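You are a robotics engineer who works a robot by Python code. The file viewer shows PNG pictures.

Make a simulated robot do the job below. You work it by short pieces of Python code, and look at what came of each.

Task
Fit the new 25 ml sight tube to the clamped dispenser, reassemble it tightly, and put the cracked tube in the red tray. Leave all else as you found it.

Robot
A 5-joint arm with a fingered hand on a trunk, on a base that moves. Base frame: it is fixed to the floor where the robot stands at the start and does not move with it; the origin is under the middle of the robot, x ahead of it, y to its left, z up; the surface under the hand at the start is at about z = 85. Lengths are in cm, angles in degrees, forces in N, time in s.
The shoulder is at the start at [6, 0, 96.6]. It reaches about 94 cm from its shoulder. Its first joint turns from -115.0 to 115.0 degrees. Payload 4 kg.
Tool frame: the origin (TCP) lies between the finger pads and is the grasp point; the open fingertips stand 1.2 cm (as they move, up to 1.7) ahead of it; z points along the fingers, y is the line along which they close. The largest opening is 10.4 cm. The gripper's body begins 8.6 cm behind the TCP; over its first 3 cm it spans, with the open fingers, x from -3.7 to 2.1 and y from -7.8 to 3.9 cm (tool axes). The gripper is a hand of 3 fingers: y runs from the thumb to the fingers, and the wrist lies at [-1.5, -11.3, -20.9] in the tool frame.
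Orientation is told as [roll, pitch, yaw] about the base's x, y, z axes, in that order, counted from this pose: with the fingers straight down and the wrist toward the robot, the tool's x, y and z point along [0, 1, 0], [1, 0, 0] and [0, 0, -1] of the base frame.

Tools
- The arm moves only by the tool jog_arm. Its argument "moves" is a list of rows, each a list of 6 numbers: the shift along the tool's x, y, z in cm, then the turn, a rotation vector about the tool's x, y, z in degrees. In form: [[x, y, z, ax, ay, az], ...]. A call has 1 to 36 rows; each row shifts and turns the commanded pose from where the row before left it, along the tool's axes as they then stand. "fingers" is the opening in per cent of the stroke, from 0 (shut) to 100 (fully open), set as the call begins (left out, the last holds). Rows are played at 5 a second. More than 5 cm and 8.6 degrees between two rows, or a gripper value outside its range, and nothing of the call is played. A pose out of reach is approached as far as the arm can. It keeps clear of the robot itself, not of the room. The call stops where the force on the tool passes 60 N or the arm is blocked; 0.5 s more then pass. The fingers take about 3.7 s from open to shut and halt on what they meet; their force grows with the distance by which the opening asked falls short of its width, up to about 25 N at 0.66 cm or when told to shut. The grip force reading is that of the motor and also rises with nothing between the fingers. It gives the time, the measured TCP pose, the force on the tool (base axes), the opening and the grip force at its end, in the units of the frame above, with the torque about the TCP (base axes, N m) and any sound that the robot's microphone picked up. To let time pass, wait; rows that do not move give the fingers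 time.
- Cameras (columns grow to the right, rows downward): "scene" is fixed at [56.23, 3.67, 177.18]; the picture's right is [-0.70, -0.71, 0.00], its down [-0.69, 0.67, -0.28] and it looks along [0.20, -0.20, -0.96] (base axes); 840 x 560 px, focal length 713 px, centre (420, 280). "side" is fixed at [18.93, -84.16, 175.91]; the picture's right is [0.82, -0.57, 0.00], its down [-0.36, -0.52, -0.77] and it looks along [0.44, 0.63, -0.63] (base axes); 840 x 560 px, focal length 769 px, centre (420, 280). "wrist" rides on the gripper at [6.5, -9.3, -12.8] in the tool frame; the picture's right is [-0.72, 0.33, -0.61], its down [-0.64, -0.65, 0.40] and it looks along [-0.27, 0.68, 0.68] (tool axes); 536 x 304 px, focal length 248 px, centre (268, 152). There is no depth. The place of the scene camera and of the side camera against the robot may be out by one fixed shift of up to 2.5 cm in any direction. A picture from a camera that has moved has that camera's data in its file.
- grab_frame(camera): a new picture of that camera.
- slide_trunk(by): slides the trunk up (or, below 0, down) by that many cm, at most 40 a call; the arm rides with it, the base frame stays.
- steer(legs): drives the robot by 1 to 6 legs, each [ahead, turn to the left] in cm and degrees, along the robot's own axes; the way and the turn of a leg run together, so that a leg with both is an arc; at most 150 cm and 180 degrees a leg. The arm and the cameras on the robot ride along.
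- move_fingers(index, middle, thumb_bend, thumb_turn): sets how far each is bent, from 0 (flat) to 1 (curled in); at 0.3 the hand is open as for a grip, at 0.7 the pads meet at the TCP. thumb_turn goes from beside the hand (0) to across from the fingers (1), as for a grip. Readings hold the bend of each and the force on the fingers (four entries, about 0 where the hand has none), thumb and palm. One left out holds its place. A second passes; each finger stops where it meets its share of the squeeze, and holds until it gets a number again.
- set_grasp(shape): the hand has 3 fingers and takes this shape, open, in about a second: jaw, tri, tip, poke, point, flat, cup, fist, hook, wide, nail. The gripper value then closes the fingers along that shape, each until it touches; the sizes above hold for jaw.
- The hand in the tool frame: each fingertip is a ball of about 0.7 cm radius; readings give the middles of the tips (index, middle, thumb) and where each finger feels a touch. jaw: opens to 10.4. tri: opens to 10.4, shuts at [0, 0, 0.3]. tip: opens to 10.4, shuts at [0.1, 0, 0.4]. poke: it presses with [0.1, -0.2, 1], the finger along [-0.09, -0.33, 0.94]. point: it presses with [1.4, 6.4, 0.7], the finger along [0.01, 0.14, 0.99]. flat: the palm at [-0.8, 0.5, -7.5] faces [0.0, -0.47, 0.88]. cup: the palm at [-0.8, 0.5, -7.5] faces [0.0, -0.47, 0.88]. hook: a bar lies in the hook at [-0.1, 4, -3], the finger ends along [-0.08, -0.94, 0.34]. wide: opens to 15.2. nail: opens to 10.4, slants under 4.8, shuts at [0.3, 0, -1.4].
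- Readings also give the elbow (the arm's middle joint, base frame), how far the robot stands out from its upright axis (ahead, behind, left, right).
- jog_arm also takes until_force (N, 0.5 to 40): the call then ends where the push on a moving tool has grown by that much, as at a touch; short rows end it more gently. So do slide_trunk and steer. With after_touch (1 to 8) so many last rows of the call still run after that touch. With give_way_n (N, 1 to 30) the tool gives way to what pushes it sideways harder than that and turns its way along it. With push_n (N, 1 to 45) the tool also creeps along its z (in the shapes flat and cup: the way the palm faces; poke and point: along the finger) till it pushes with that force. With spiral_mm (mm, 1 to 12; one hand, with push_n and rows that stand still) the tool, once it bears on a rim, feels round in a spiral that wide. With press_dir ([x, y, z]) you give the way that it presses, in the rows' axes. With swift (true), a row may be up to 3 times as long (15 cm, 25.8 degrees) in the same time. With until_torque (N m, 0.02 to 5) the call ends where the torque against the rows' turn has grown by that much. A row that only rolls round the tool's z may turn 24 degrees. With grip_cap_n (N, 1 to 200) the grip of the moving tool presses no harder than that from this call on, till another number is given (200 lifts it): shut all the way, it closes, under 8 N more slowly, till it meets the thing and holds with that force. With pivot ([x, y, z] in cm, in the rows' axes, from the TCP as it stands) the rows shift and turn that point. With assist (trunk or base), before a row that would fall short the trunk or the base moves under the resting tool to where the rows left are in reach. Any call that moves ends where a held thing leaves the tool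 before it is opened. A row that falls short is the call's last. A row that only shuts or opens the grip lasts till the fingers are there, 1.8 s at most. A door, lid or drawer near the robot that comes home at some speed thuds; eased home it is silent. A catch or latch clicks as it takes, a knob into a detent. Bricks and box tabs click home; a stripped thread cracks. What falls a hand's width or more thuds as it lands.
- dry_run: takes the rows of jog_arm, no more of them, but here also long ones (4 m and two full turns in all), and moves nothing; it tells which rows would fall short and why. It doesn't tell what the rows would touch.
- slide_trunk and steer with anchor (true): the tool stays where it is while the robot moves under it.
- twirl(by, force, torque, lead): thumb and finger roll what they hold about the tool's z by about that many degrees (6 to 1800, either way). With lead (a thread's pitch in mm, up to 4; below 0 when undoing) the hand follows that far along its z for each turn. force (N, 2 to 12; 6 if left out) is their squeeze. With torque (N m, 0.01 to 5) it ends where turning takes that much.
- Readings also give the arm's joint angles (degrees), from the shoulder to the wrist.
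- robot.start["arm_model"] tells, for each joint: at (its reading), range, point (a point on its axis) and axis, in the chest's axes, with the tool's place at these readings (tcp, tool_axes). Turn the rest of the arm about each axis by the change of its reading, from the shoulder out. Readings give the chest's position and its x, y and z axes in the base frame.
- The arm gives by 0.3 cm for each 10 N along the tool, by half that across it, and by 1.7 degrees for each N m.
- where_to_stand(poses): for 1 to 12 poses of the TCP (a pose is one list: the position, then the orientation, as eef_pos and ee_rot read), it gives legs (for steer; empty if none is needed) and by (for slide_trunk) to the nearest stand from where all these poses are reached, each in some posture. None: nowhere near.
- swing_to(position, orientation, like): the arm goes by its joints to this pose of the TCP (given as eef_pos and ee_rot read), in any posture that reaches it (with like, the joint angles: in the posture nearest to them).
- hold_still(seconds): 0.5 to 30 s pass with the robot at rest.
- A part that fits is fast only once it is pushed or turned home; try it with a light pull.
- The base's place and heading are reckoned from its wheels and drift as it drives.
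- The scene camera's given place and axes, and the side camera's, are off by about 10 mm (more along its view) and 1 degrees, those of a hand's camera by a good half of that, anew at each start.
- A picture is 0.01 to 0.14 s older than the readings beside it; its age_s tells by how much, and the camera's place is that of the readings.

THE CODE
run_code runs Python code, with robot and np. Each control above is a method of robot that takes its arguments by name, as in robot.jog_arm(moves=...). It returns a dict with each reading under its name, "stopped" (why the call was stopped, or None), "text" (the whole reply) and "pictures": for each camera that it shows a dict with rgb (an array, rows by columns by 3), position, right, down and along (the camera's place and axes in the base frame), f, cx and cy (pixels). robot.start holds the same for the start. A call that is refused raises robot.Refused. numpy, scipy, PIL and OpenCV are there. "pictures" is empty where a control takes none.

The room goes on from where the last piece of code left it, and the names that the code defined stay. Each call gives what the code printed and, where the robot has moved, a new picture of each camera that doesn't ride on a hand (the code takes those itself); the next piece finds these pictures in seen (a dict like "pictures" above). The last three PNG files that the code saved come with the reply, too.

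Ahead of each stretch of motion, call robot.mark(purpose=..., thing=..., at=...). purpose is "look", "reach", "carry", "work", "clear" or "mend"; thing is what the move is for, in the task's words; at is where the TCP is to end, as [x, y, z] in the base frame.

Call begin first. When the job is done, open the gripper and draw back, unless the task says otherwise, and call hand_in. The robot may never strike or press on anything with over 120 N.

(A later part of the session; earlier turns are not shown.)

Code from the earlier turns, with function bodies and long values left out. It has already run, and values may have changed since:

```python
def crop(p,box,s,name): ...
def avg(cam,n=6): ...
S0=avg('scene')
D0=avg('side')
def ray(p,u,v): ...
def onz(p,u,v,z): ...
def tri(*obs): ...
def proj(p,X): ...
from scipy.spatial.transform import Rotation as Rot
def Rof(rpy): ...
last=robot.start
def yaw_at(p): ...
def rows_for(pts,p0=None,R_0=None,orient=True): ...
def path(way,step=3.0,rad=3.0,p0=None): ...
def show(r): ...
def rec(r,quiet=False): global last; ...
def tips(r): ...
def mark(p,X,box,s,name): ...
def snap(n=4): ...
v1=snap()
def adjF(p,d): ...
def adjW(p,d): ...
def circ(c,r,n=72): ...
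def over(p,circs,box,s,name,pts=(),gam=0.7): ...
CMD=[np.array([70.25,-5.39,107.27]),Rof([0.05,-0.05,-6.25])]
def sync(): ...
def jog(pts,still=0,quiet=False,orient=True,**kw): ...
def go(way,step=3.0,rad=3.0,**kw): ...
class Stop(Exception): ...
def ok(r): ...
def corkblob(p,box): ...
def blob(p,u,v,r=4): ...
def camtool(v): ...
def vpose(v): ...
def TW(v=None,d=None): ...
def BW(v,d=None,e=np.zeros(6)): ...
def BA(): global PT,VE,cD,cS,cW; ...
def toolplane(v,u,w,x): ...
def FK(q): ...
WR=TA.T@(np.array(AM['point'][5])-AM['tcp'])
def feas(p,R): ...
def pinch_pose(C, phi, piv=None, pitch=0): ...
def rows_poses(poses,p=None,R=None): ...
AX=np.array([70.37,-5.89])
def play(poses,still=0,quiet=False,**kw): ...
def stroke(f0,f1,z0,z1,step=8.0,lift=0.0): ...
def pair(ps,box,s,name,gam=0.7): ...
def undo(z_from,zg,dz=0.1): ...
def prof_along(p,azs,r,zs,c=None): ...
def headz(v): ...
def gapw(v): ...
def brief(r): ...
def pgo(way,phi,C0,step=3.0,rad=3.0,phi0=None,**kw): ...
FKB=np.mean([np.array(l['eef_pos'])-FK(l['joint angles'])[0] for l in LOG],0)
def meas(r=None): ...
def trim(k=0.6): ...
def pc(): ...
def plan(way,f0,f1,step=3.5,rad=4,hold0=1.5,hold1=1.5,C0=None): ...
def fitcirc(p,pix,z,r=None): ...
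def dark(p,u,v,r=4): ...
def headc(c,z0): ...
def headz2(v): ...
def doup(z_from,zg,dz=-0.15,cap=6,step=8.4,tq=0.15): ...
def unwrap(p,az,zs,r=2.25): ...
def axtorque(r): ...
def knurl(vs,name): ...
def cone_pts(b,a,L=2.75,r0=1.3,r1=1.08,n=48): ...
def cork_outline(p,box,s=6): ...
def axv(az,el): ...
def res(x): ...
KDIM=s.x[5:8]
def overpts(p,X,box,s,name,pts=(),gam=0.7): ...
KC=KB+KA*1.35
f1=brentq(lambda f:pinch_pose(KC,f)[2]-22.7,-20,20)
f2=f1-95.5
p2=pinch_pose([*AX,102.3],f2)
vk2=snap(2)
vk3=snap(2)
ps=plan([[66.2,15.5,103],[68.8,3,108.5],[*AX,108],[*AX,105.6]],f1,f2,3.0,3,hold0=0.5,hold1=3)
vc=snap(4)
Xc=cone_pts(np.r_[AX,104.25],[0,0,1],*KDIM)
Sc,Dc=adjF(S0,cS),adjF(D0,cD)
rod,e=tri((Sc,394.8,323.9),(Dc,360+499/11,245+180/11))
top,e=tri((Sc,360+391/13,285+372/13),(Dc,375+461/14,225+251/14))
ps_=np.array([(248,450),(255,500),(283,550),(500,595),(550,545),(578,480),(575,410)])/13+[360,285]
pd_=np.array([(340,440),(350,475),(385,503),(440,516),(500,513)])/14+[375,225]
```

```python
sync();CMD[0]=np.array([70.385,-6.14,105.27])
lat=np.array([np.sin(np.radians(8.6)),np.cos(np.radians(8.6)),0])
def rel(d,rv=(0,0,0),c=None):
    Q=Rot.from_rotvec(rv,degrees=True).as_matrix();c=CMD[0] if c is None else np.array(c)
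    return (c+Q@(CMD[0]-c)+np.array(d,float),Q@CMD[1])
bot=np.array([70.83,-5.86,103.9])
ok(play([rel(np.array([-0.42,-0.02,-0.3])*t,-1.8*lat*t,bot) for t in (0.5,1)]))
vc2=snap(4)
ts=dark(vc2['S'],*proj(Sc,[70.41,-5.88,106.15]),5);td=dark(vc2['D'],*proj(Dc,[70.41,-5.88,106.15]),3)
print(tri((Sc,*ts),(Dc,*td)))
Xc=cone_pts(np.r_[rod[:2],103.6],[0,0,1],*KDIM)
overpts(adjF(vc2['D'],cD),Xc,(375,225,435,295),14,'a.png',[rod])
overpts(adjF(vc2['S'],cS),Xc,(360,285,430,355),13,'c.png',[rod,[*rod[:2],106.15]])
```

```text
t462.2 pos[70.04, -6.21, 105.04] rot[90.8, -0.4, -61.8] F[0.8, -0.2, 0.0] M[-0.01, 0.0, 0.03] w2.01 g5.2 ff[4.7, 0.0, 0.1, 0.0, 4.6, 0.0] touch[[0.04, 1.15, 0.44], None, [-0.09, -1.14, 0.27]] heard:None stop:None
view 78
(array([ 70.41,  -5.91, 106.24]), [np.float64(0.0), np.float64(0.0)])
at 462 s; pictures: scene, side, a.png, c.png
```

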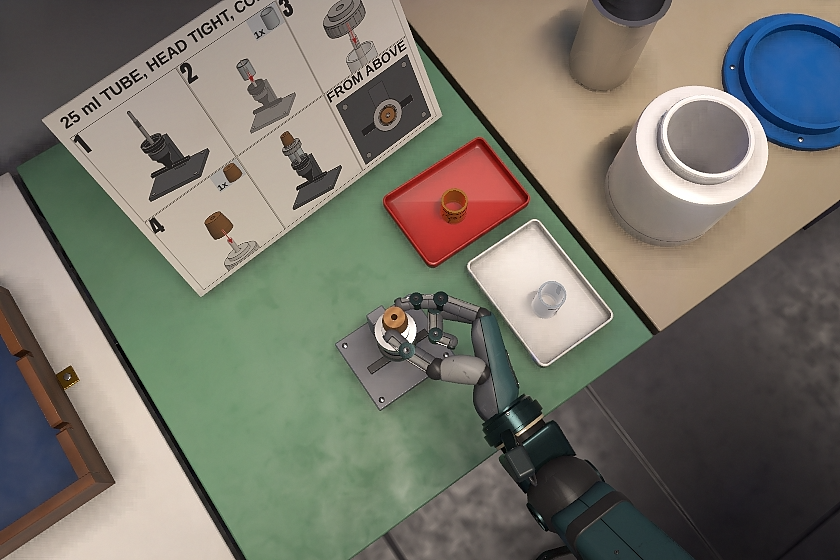

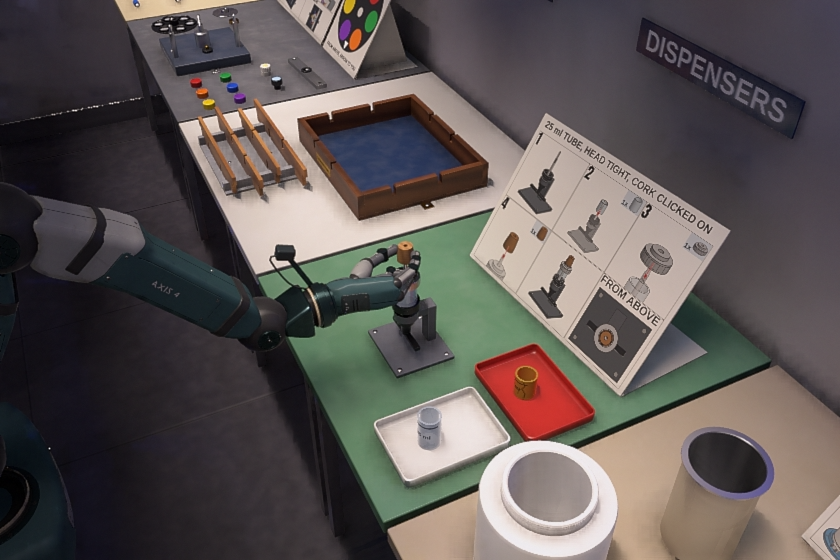

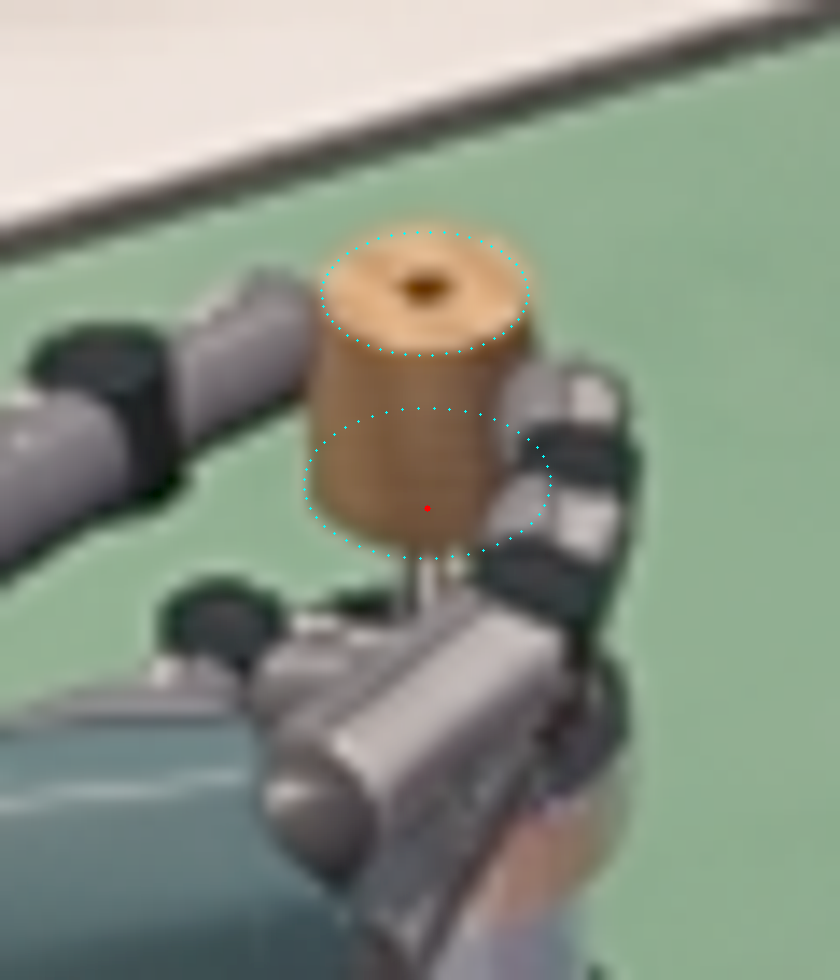

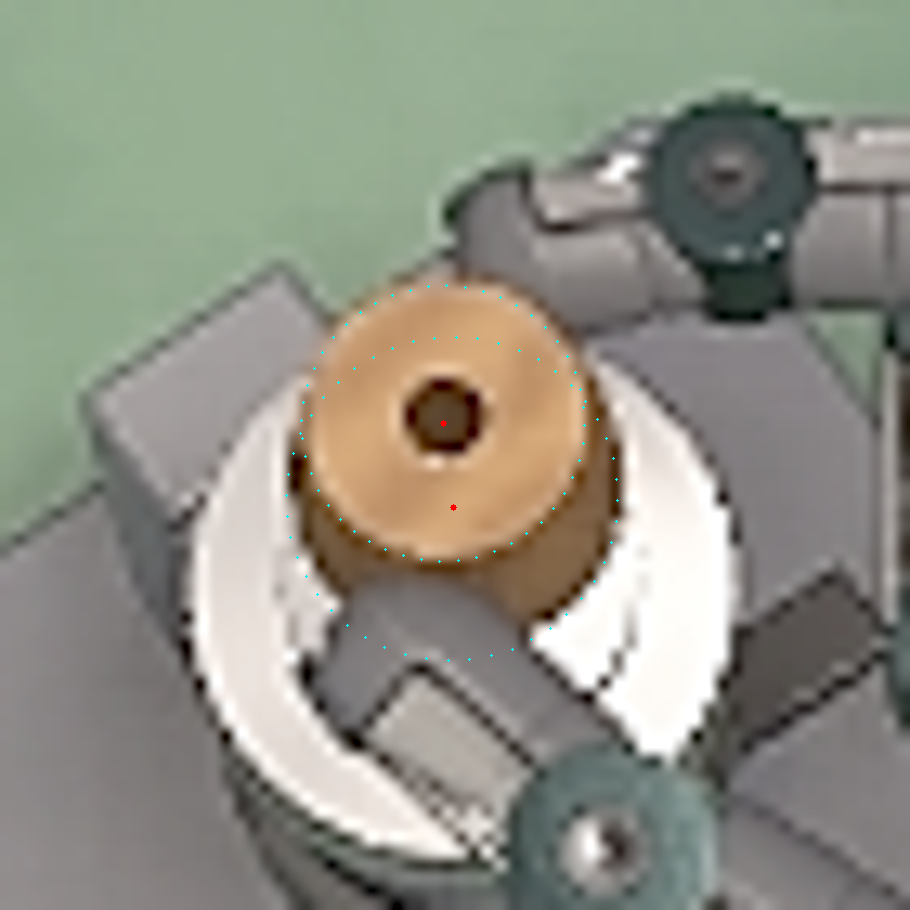

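```python
K0=[CMD[0].copy()+[0,0.03,0],CMD[1].copy()];zm0=meas()[0][2]
play([rel([0,0.03,-h]) for h in np.arange(0.2,2.61,0.2)],still=2,until_force=3.5)
def corktop(v,z):
    ts=dark(v['S'],*proj(Sc,[70.41,-5.88,z]),5);td=dark(v['D'],*proj(Dc,[70.41,-5.88,z]),3);return tri((Sc,*ts),(Dc,*td)),np.round(td,2)
vc3=snap(4);zt=106.24+meas()[0][2]-zm0;print(zt,corktop(vc3,zt),'orig',corktop(v1,103.8),last['fingertips'])
pair([v1['D'],vc3['D']],(380,235,435,305),11,'a.png');pair([v1['S'],vc3['S']],(365,295,425,360),11,'c.png')
```

```text
t465.4 pos[69.89, -6.14, 102.52] rot[91.0, -0.6, -61.7] F[-0.67, -1.18, 2.48] M[-0.04, -0.04, -0.01] w2.01 g4.8 ff[5.7, 0.0, 0.0, 0.0, 4.4, 0.0] touch[[-0.09, 1.21, 0.4], None, [-0.01, -1.18, 0.29]] heard:None stop:None
view 79
103.76343804999337 ((array([ 70.45,  -5.81, 103.85]), [np.float64(0.05), np.float64(0.05)]), array([405.13, 257.95])) orig ((array([ 70.38,  -5.87, 103.81]), [np.float64(0.02), np.float64(0.02)]), array([405.16, 258.45])) [[-0.02, 1.54, 0.43], [-0.79, -0.15, -5.67], [0.1, -1.77, 0.32]]
at 465 s; pictures: scene, side, a.png, c.png
```

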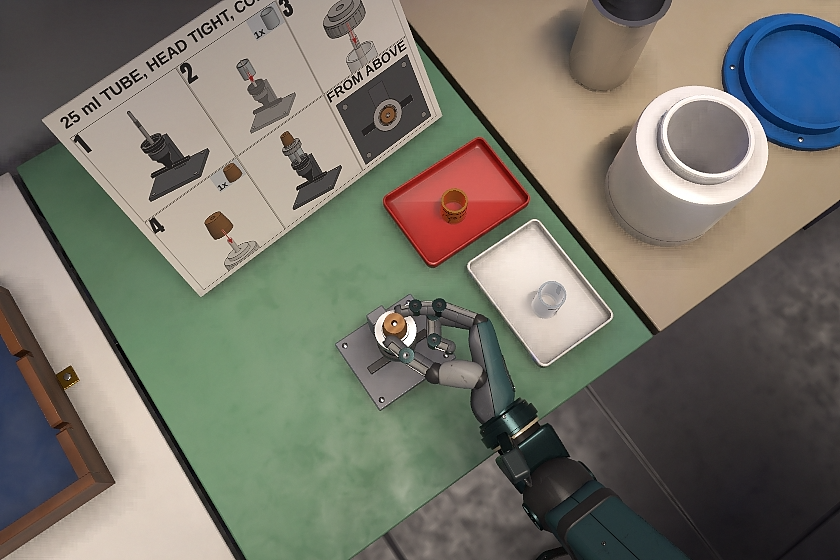

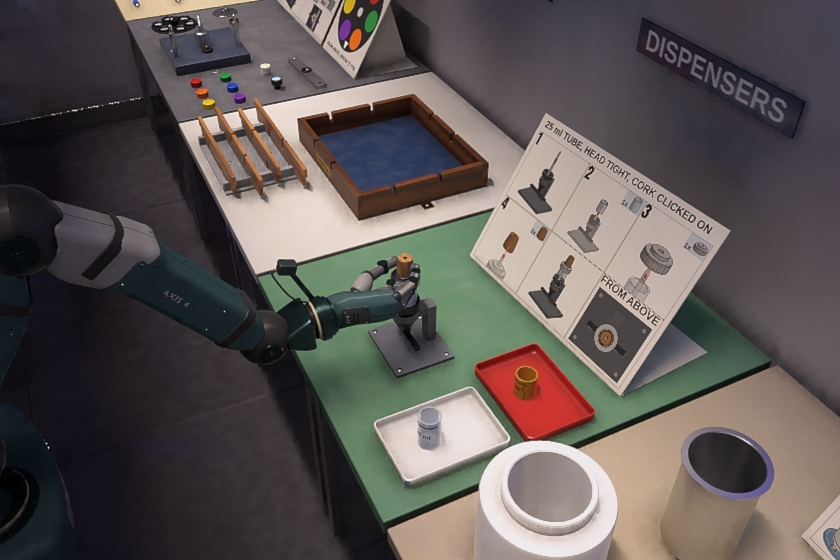

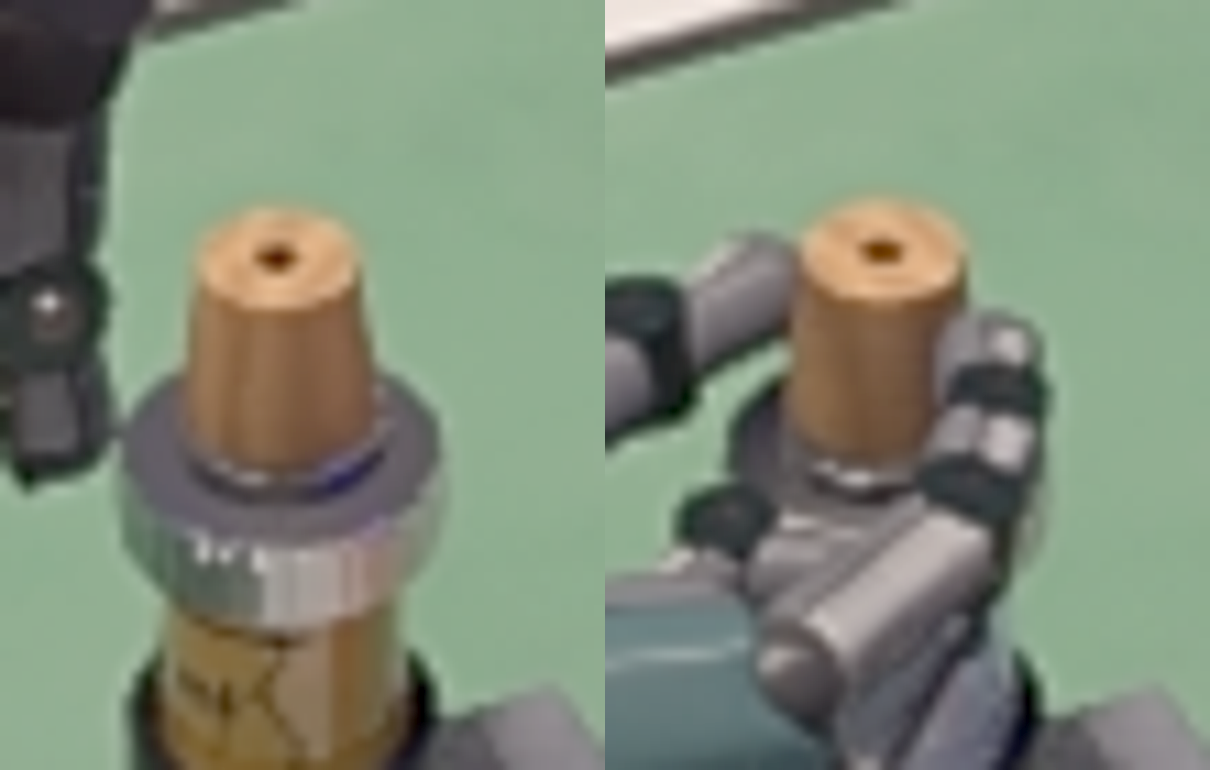

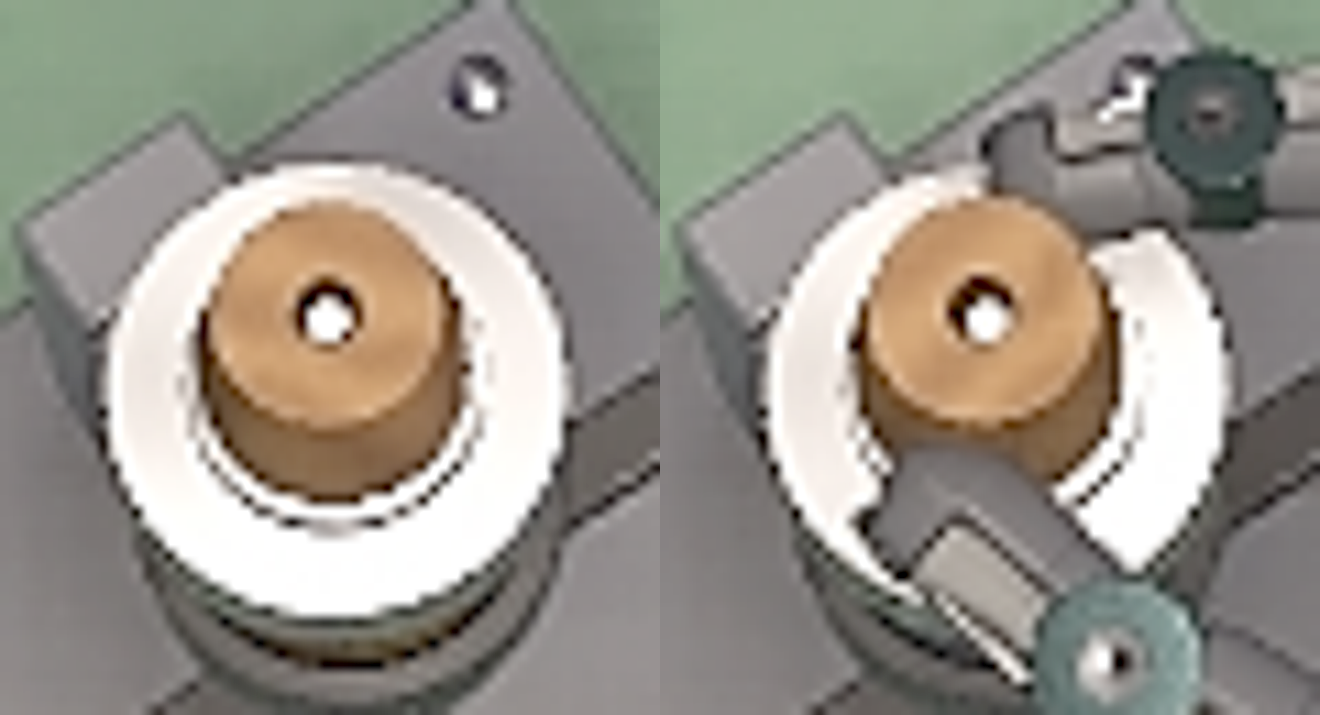

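```python
robot.mark(purpose='work',thing='cork',at=[69.9,-6.15,102.0])
KS=[CMD[0].copy(),CMD[1].copy()]
play([rel([-0.02,-0.03,-h]) for h in (0.02,0.08,0.18,0.3,0.42,0.55)],still=2,grip_cap_n=14,until_force=16)
print(last['text'].split('\n')[-2:],last['fingertips'])
vc4=snap(4);print(corktop(vc4,103.8))
pair([v1['D'],vc4['D']],(380,235,435,305),11,'a.png');pair([v1['S'],vc4['S']],(365,295,425,360),11,'c.png')
```

```text
t467.2 pos[69.87, -6.27, 102.25] rot[91.2, -0.8, -61.7] F[-0.36, -2.03, 11.3] M[-0.03, -0.07, -0.03] w1.9 g14.0 ff[16.1, 0.0, 0.1, 0.1, 13.9, 0.1] touch[[0.09, 1.18, 0.39], None, [0.08, -1.21, 0.19]] heard:snap stop:None
['chest axes: [[1.0, -0.0002, 0.001], [0.0002, 1.0, 0.0001], [-0.001, -0.0001, 1.0]]', 'heard: snap'] [[0.15, 1.61, 0.43], [-0.94, -0.2, -5.92], [0.25, -1.77, 0.35]]
view 80
((array([ 70.39,  -5.87, 103.79]), [np.float64(0.02), np.float64(0.02)]), array([405.24, 258.55]))
at 467 s; pictures: scene, side, a.png, c.png
```

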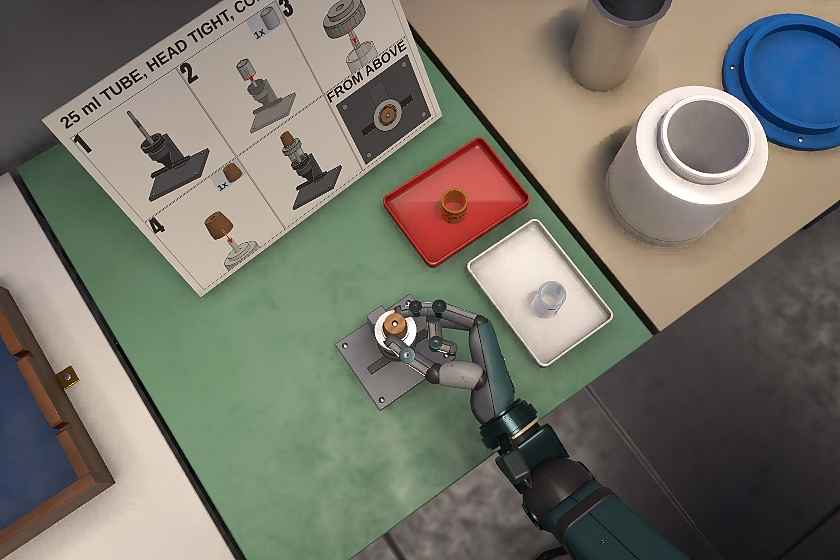

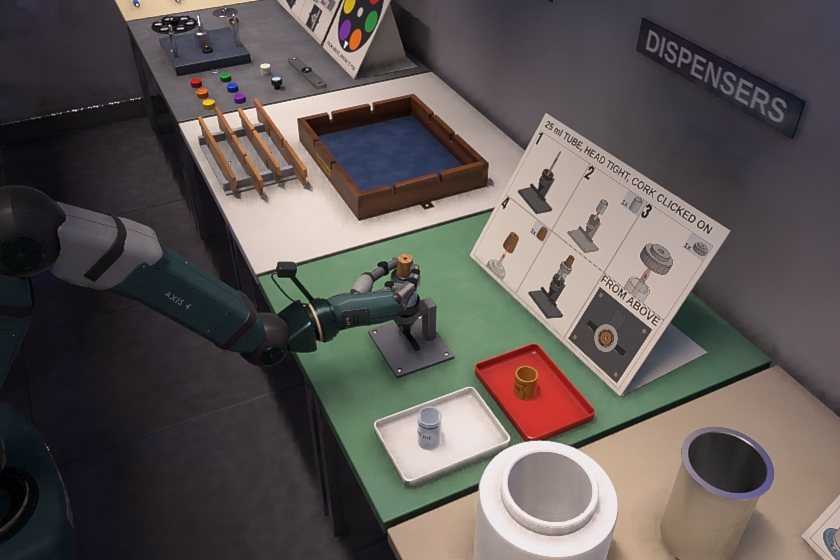

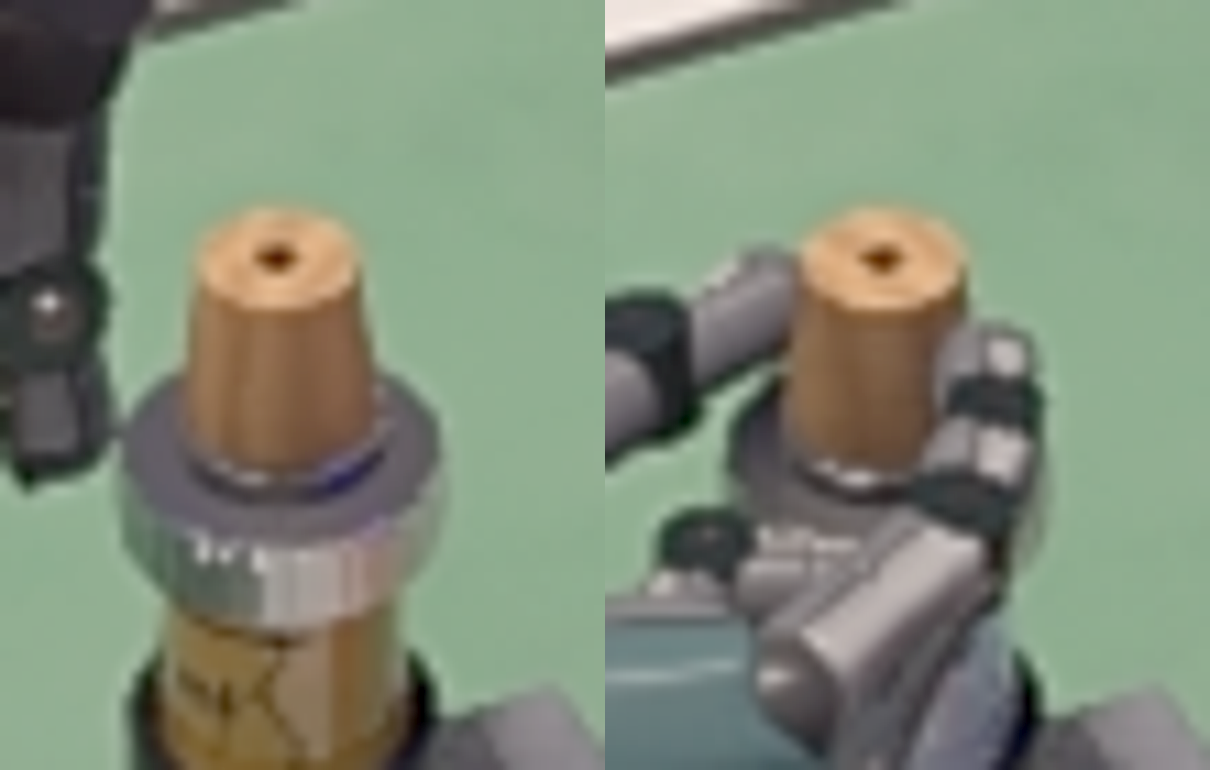

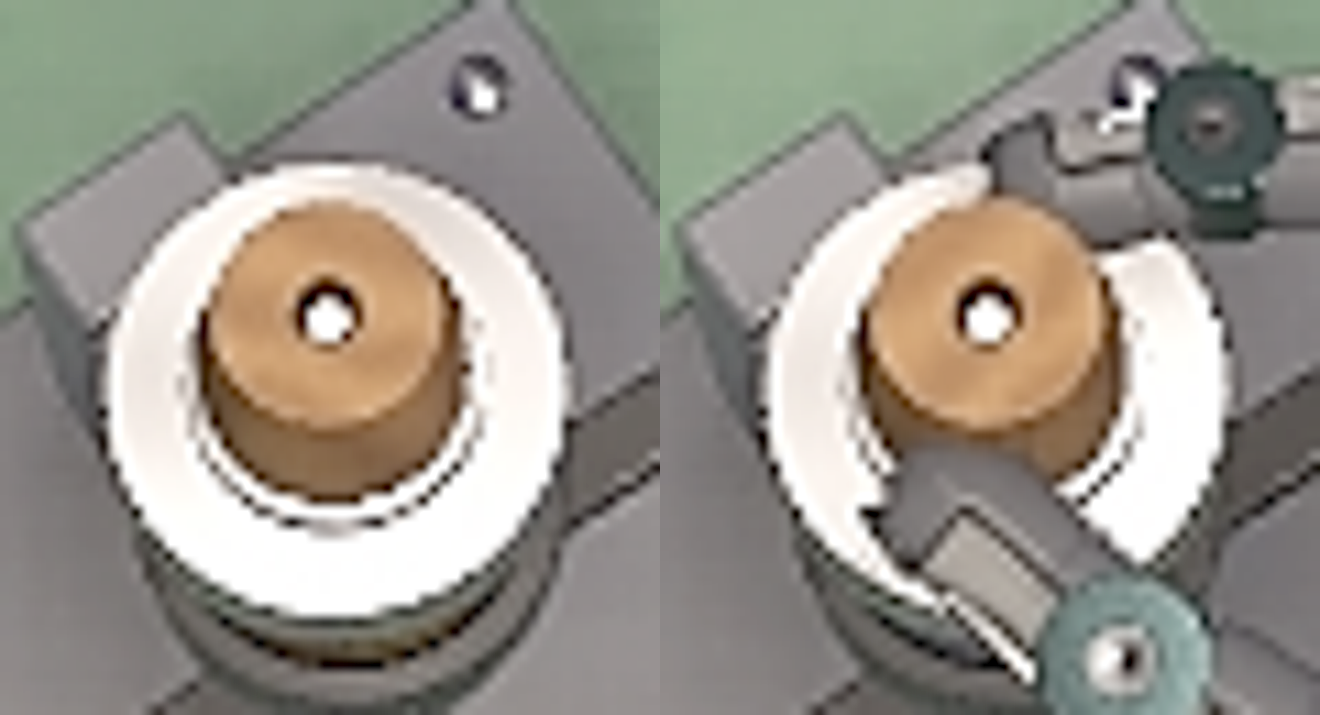

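```python
ok(play([rel([0,0,h]) for h in (0.2,0.38,0.5)],still=2,grip_cap_n=10))
fz=last['mean force'][2];h=float(np.clip((fz+2.2)/22,0.0,0.22));print(h)
if h>0.03: ok(play([rel([0,0,h/2]),rel([0,0,h])],still=2))
vc5=snap(4);print(corktop(vc5,103.8))
```

```text
t468.3 pos[69.95, -6.02, 102.54] rot[91.1, -0.6, -61.8] F[-1.06, -1.65, 4.06] M[0.03, -0.02, -0.03] w1.77 g10.1 ff[10.5, 0.1, 0.0, 0.1, 9.8, 0.0] touch[[-0.01, 1.24, 0.35], None, [-0.04, -1.06, 0.3]] heard:None stop:None
0.22
t469.2 pos[69.93, -6.03, 102.59] rot[91.0, -0.5, -61.8] F[-0.05, -0.35, 2.19] M[0.01, 0.02, 0.0] w1.75 g10.3 ff[10.0, 0.0, 0.1, 0.0, 9.8, 0.0] touch[[0.01, 1.2, 0.41], None, [-0.06, -1.16, 0.25]] heard:None stop:None
view 81
((array([ 70.38,  -5.86, 103.8 ]), [np.float64(0.02), np.float64(0.02)]), array([405.14, 258.48]))
at 469 s; pictures: scene, side
```

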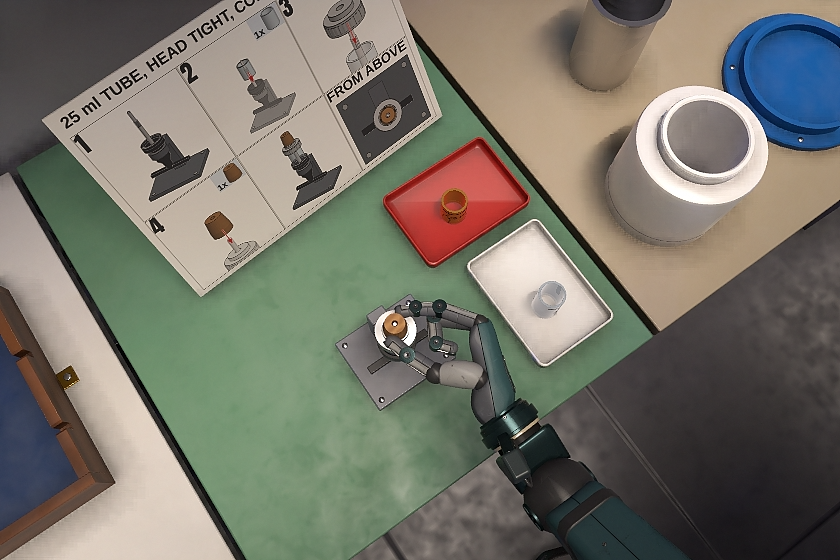

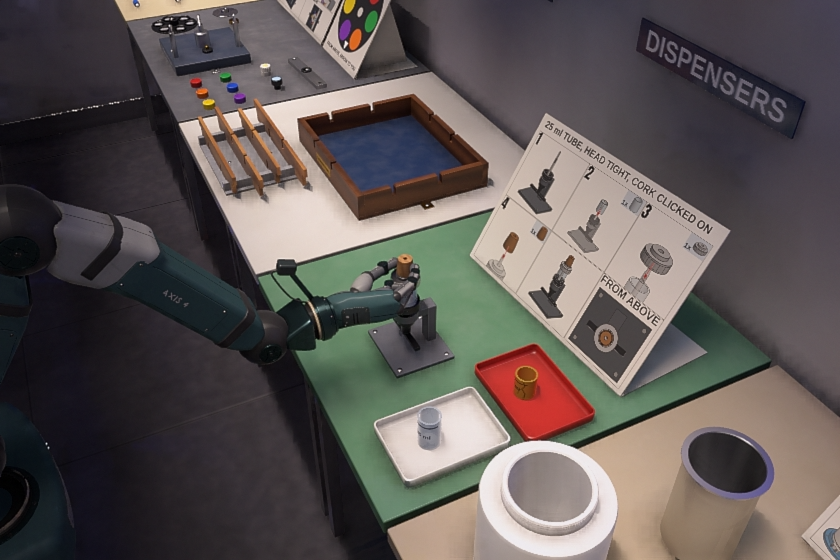

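```python
play([rel([0,0,h]) for h in (0.1,0.2,0.29)],still=2,grip_cap_n=7)
vc6=snap(4);print(corktop(vc6,103.8))
```

```text
t470.3 pos[69.91, -6.25, 102.76] rot[90.7, -0.4, -61.7] F[0.2, 0.05, -2.12] M[0.05, -0.03, 0.0] w1.94 g6.7 ff[6.7, 0.1, 0.0, 0.0, 6.4, 0.1] touch[[-0.02, 1.09, 0.39], None, [-0.25, -1.26, 0.26]] heard:None stop:None
view 82
((array([ 70.38,  -5.86, 103.8 ]), [np.float64(0.02), np.float64(0.02)]), array([405.13, 258.47]))
at 470 s; pictures: scene, side
```

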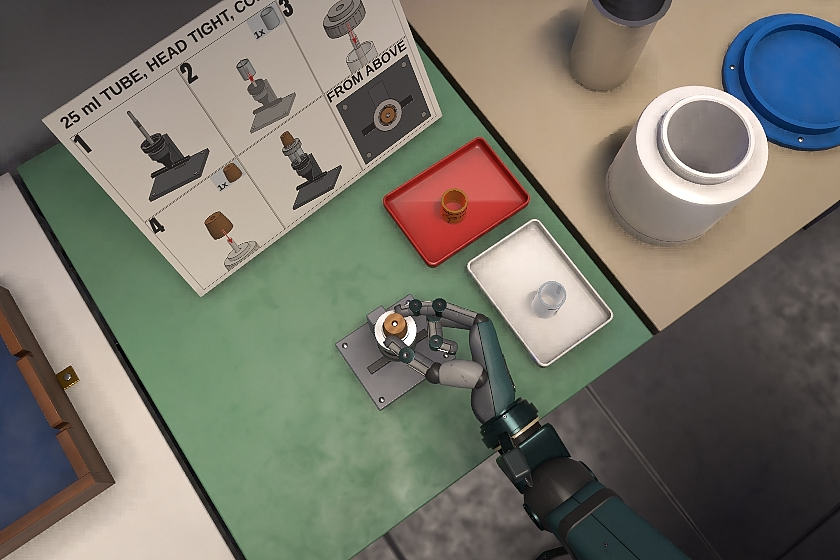

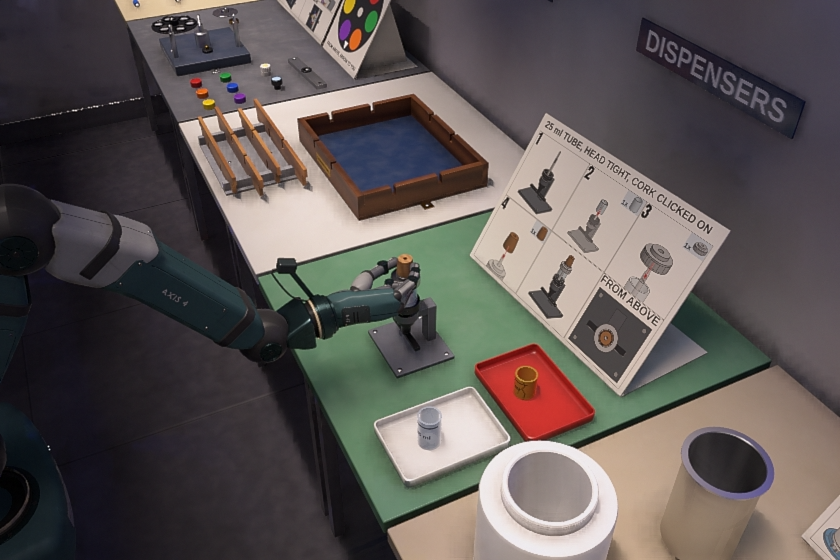

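```python
robot.mark(purpose='clear',thing='cork',at=[56.7,-13.2,113])
ok(play([],still=1,fingers=45));sync()
c0=pc();ps=plan([c0+[-4.4,-2.4,3.0],[57,-13,113]],-90.5,-90.5,3.0,3)
print(robot.dry_run(moves=rows_poses(ps))['text'])
ok(play(ps,fingers=100))
vF=snap(5);print(corktop(vF,103.8),corktop(v1,103.8))
pair([v1['D'],vF['D']],(380,245,440,335),10,'a.png');pair([S0,vF['S']],(320,120,640,420),2.2,'b.png',gam=1);crop(vF['W'],(0,0,536,304),2.5,'c.png')
```

```text
t471.6 pos[69.9, -6.23, 102.81] rot[90.9, -0.6, -61.7] F[-0.01, 0.04, -0.51] M[-0.01, 0.03, 0.02] w4.62 g0.1 ff[0.0, 0.0, 0.0, 0.0, 0.0, 0.1] touchNone heard:None stop:None
every row is in reach
fingertips at the last pose, as now bent (base frame): [[58.1, -16.0, 113.0], [52.1, -14.4, 112.1], [56.0, -10.2, 113.0]]
t473.9 pos[56.86, -13.16, 113.13] rot[90.6, 0.4, -71.5] F[0.2, -0.5, -0.4] M[-0.02, 0.0, 0.02] w9.81 g0.0 ff[0.0, 0.1, 0.1, 0.0, 0.1, 0.0] touchNone heard:None stop:None
view 83
((array([ 70.38,  -5.86, 103.8 ]), [np.float64(0.02), np.float64(0.02)]), array([405.15, 258.5 ])) ((array([ 70.38,  -5.87, 103.81]), [np.float64(0.02), np.float64(0.02)]), array([405.16, 258.45]))
at 482 s; pictures: scene, side, a.png, b.png, c.png
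```

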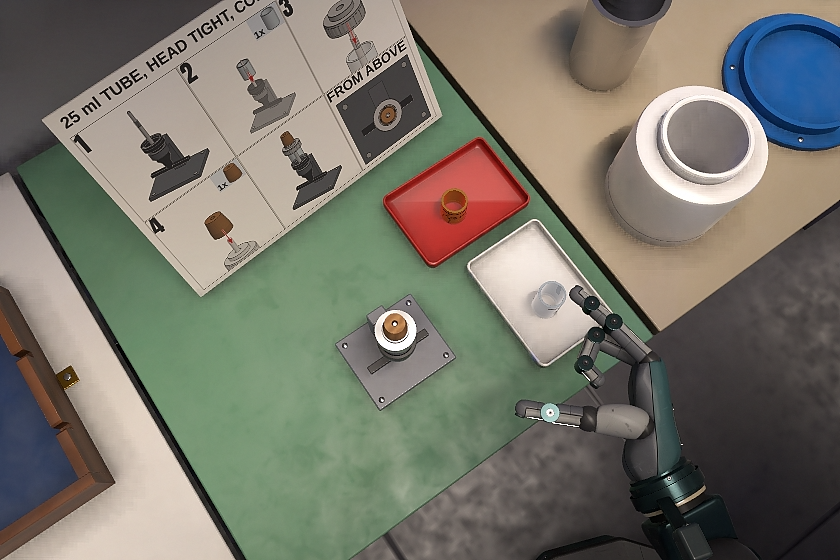

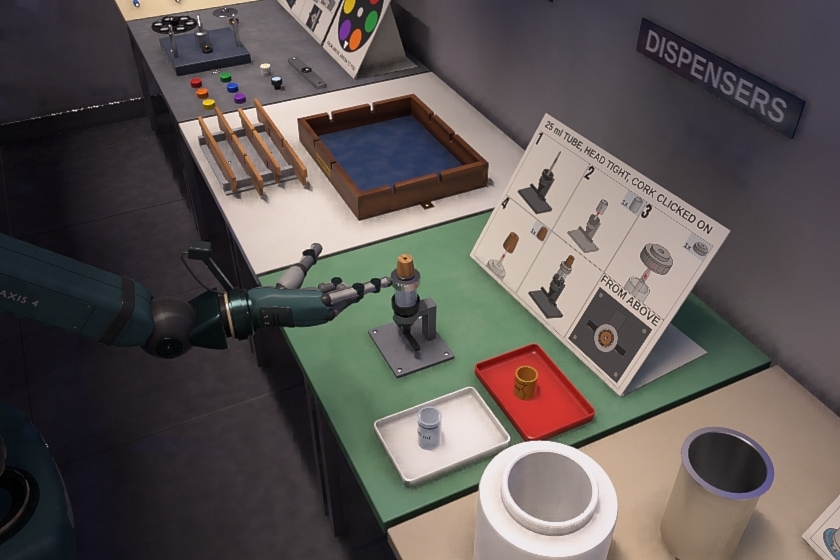

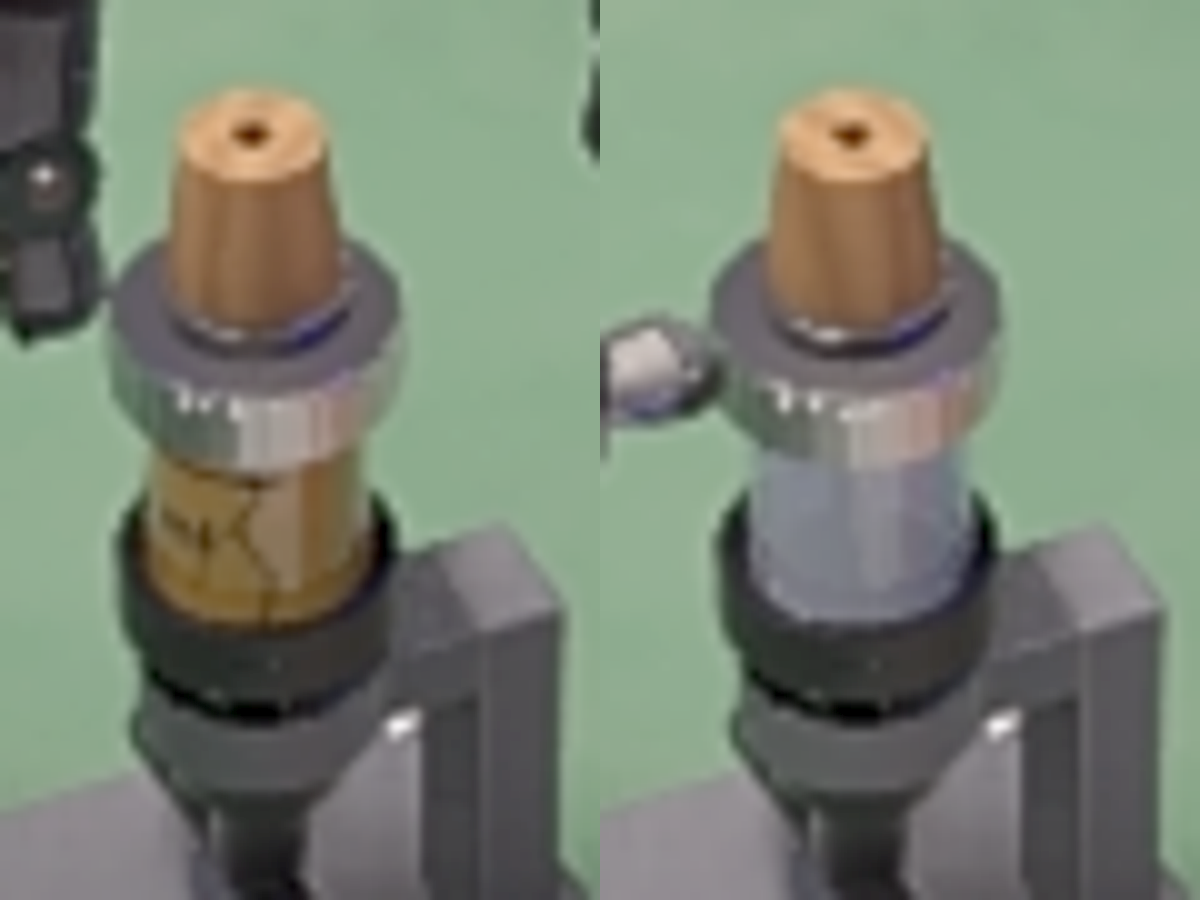

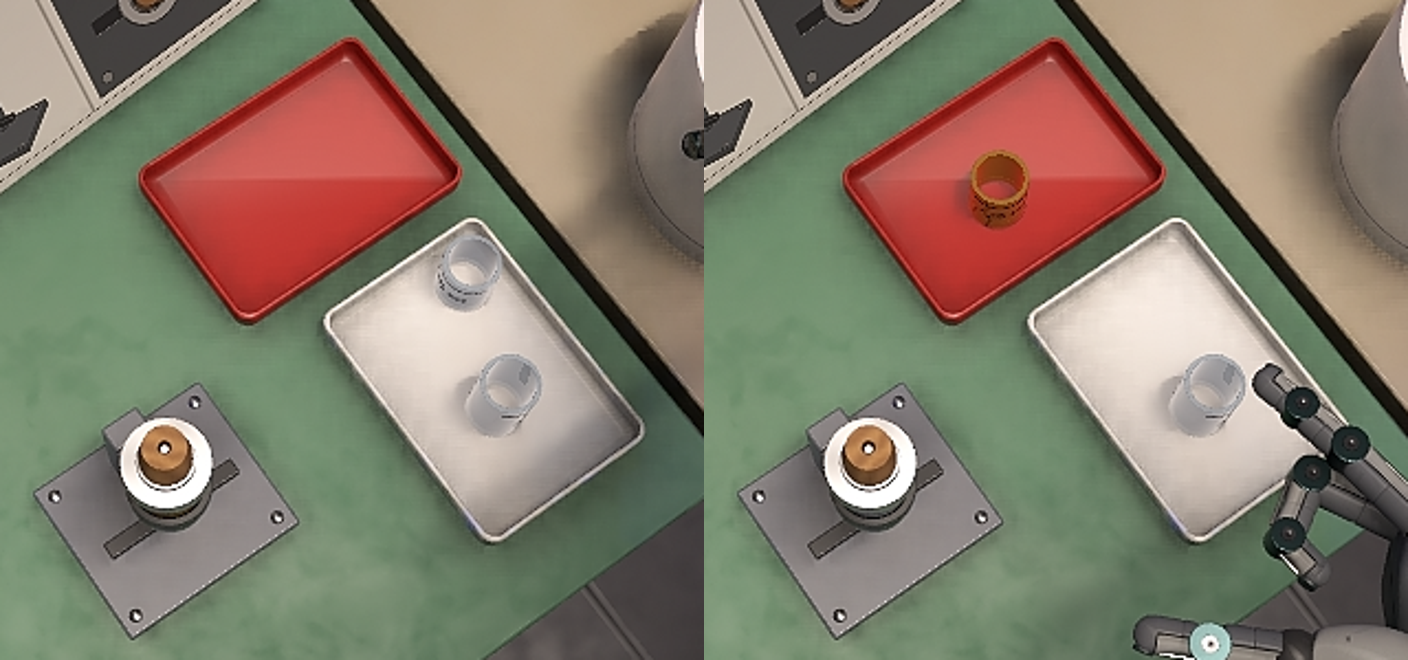

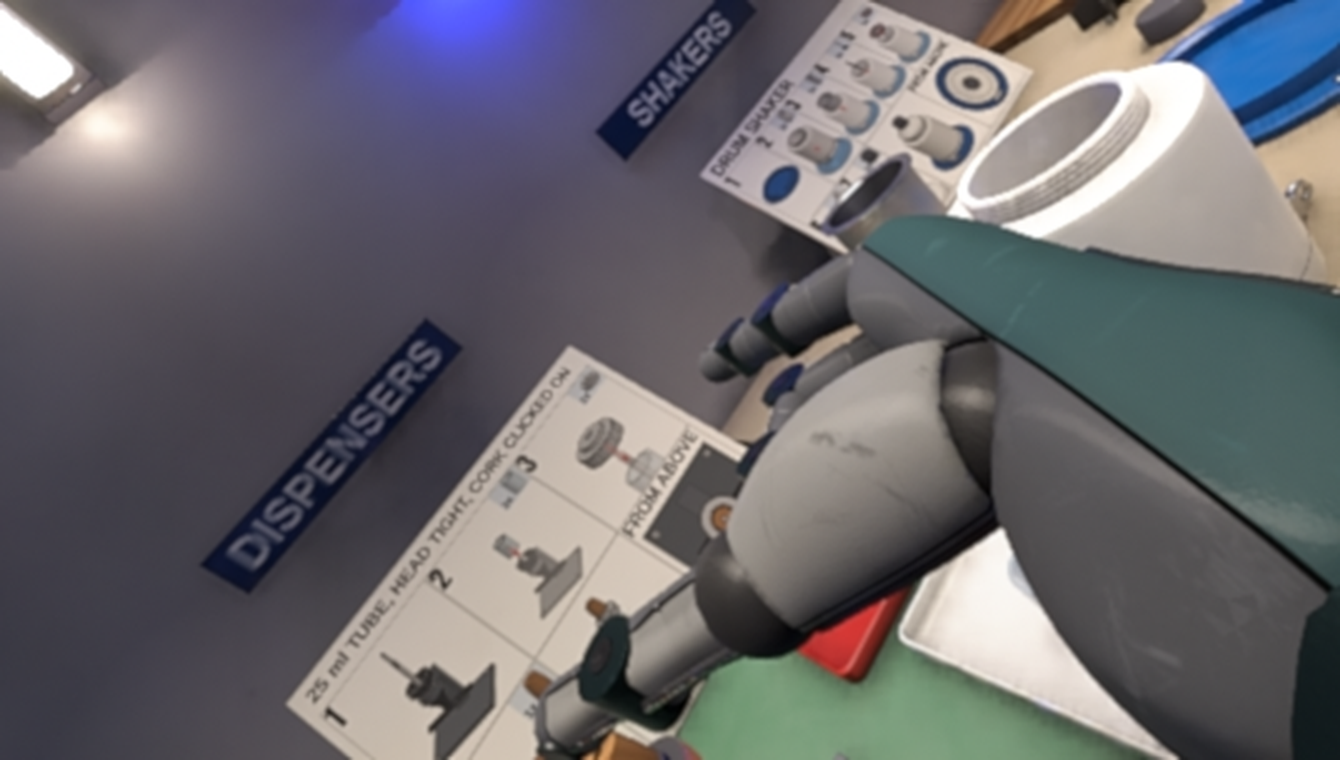

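Request:
hand_in()

```text
Handed in.
```

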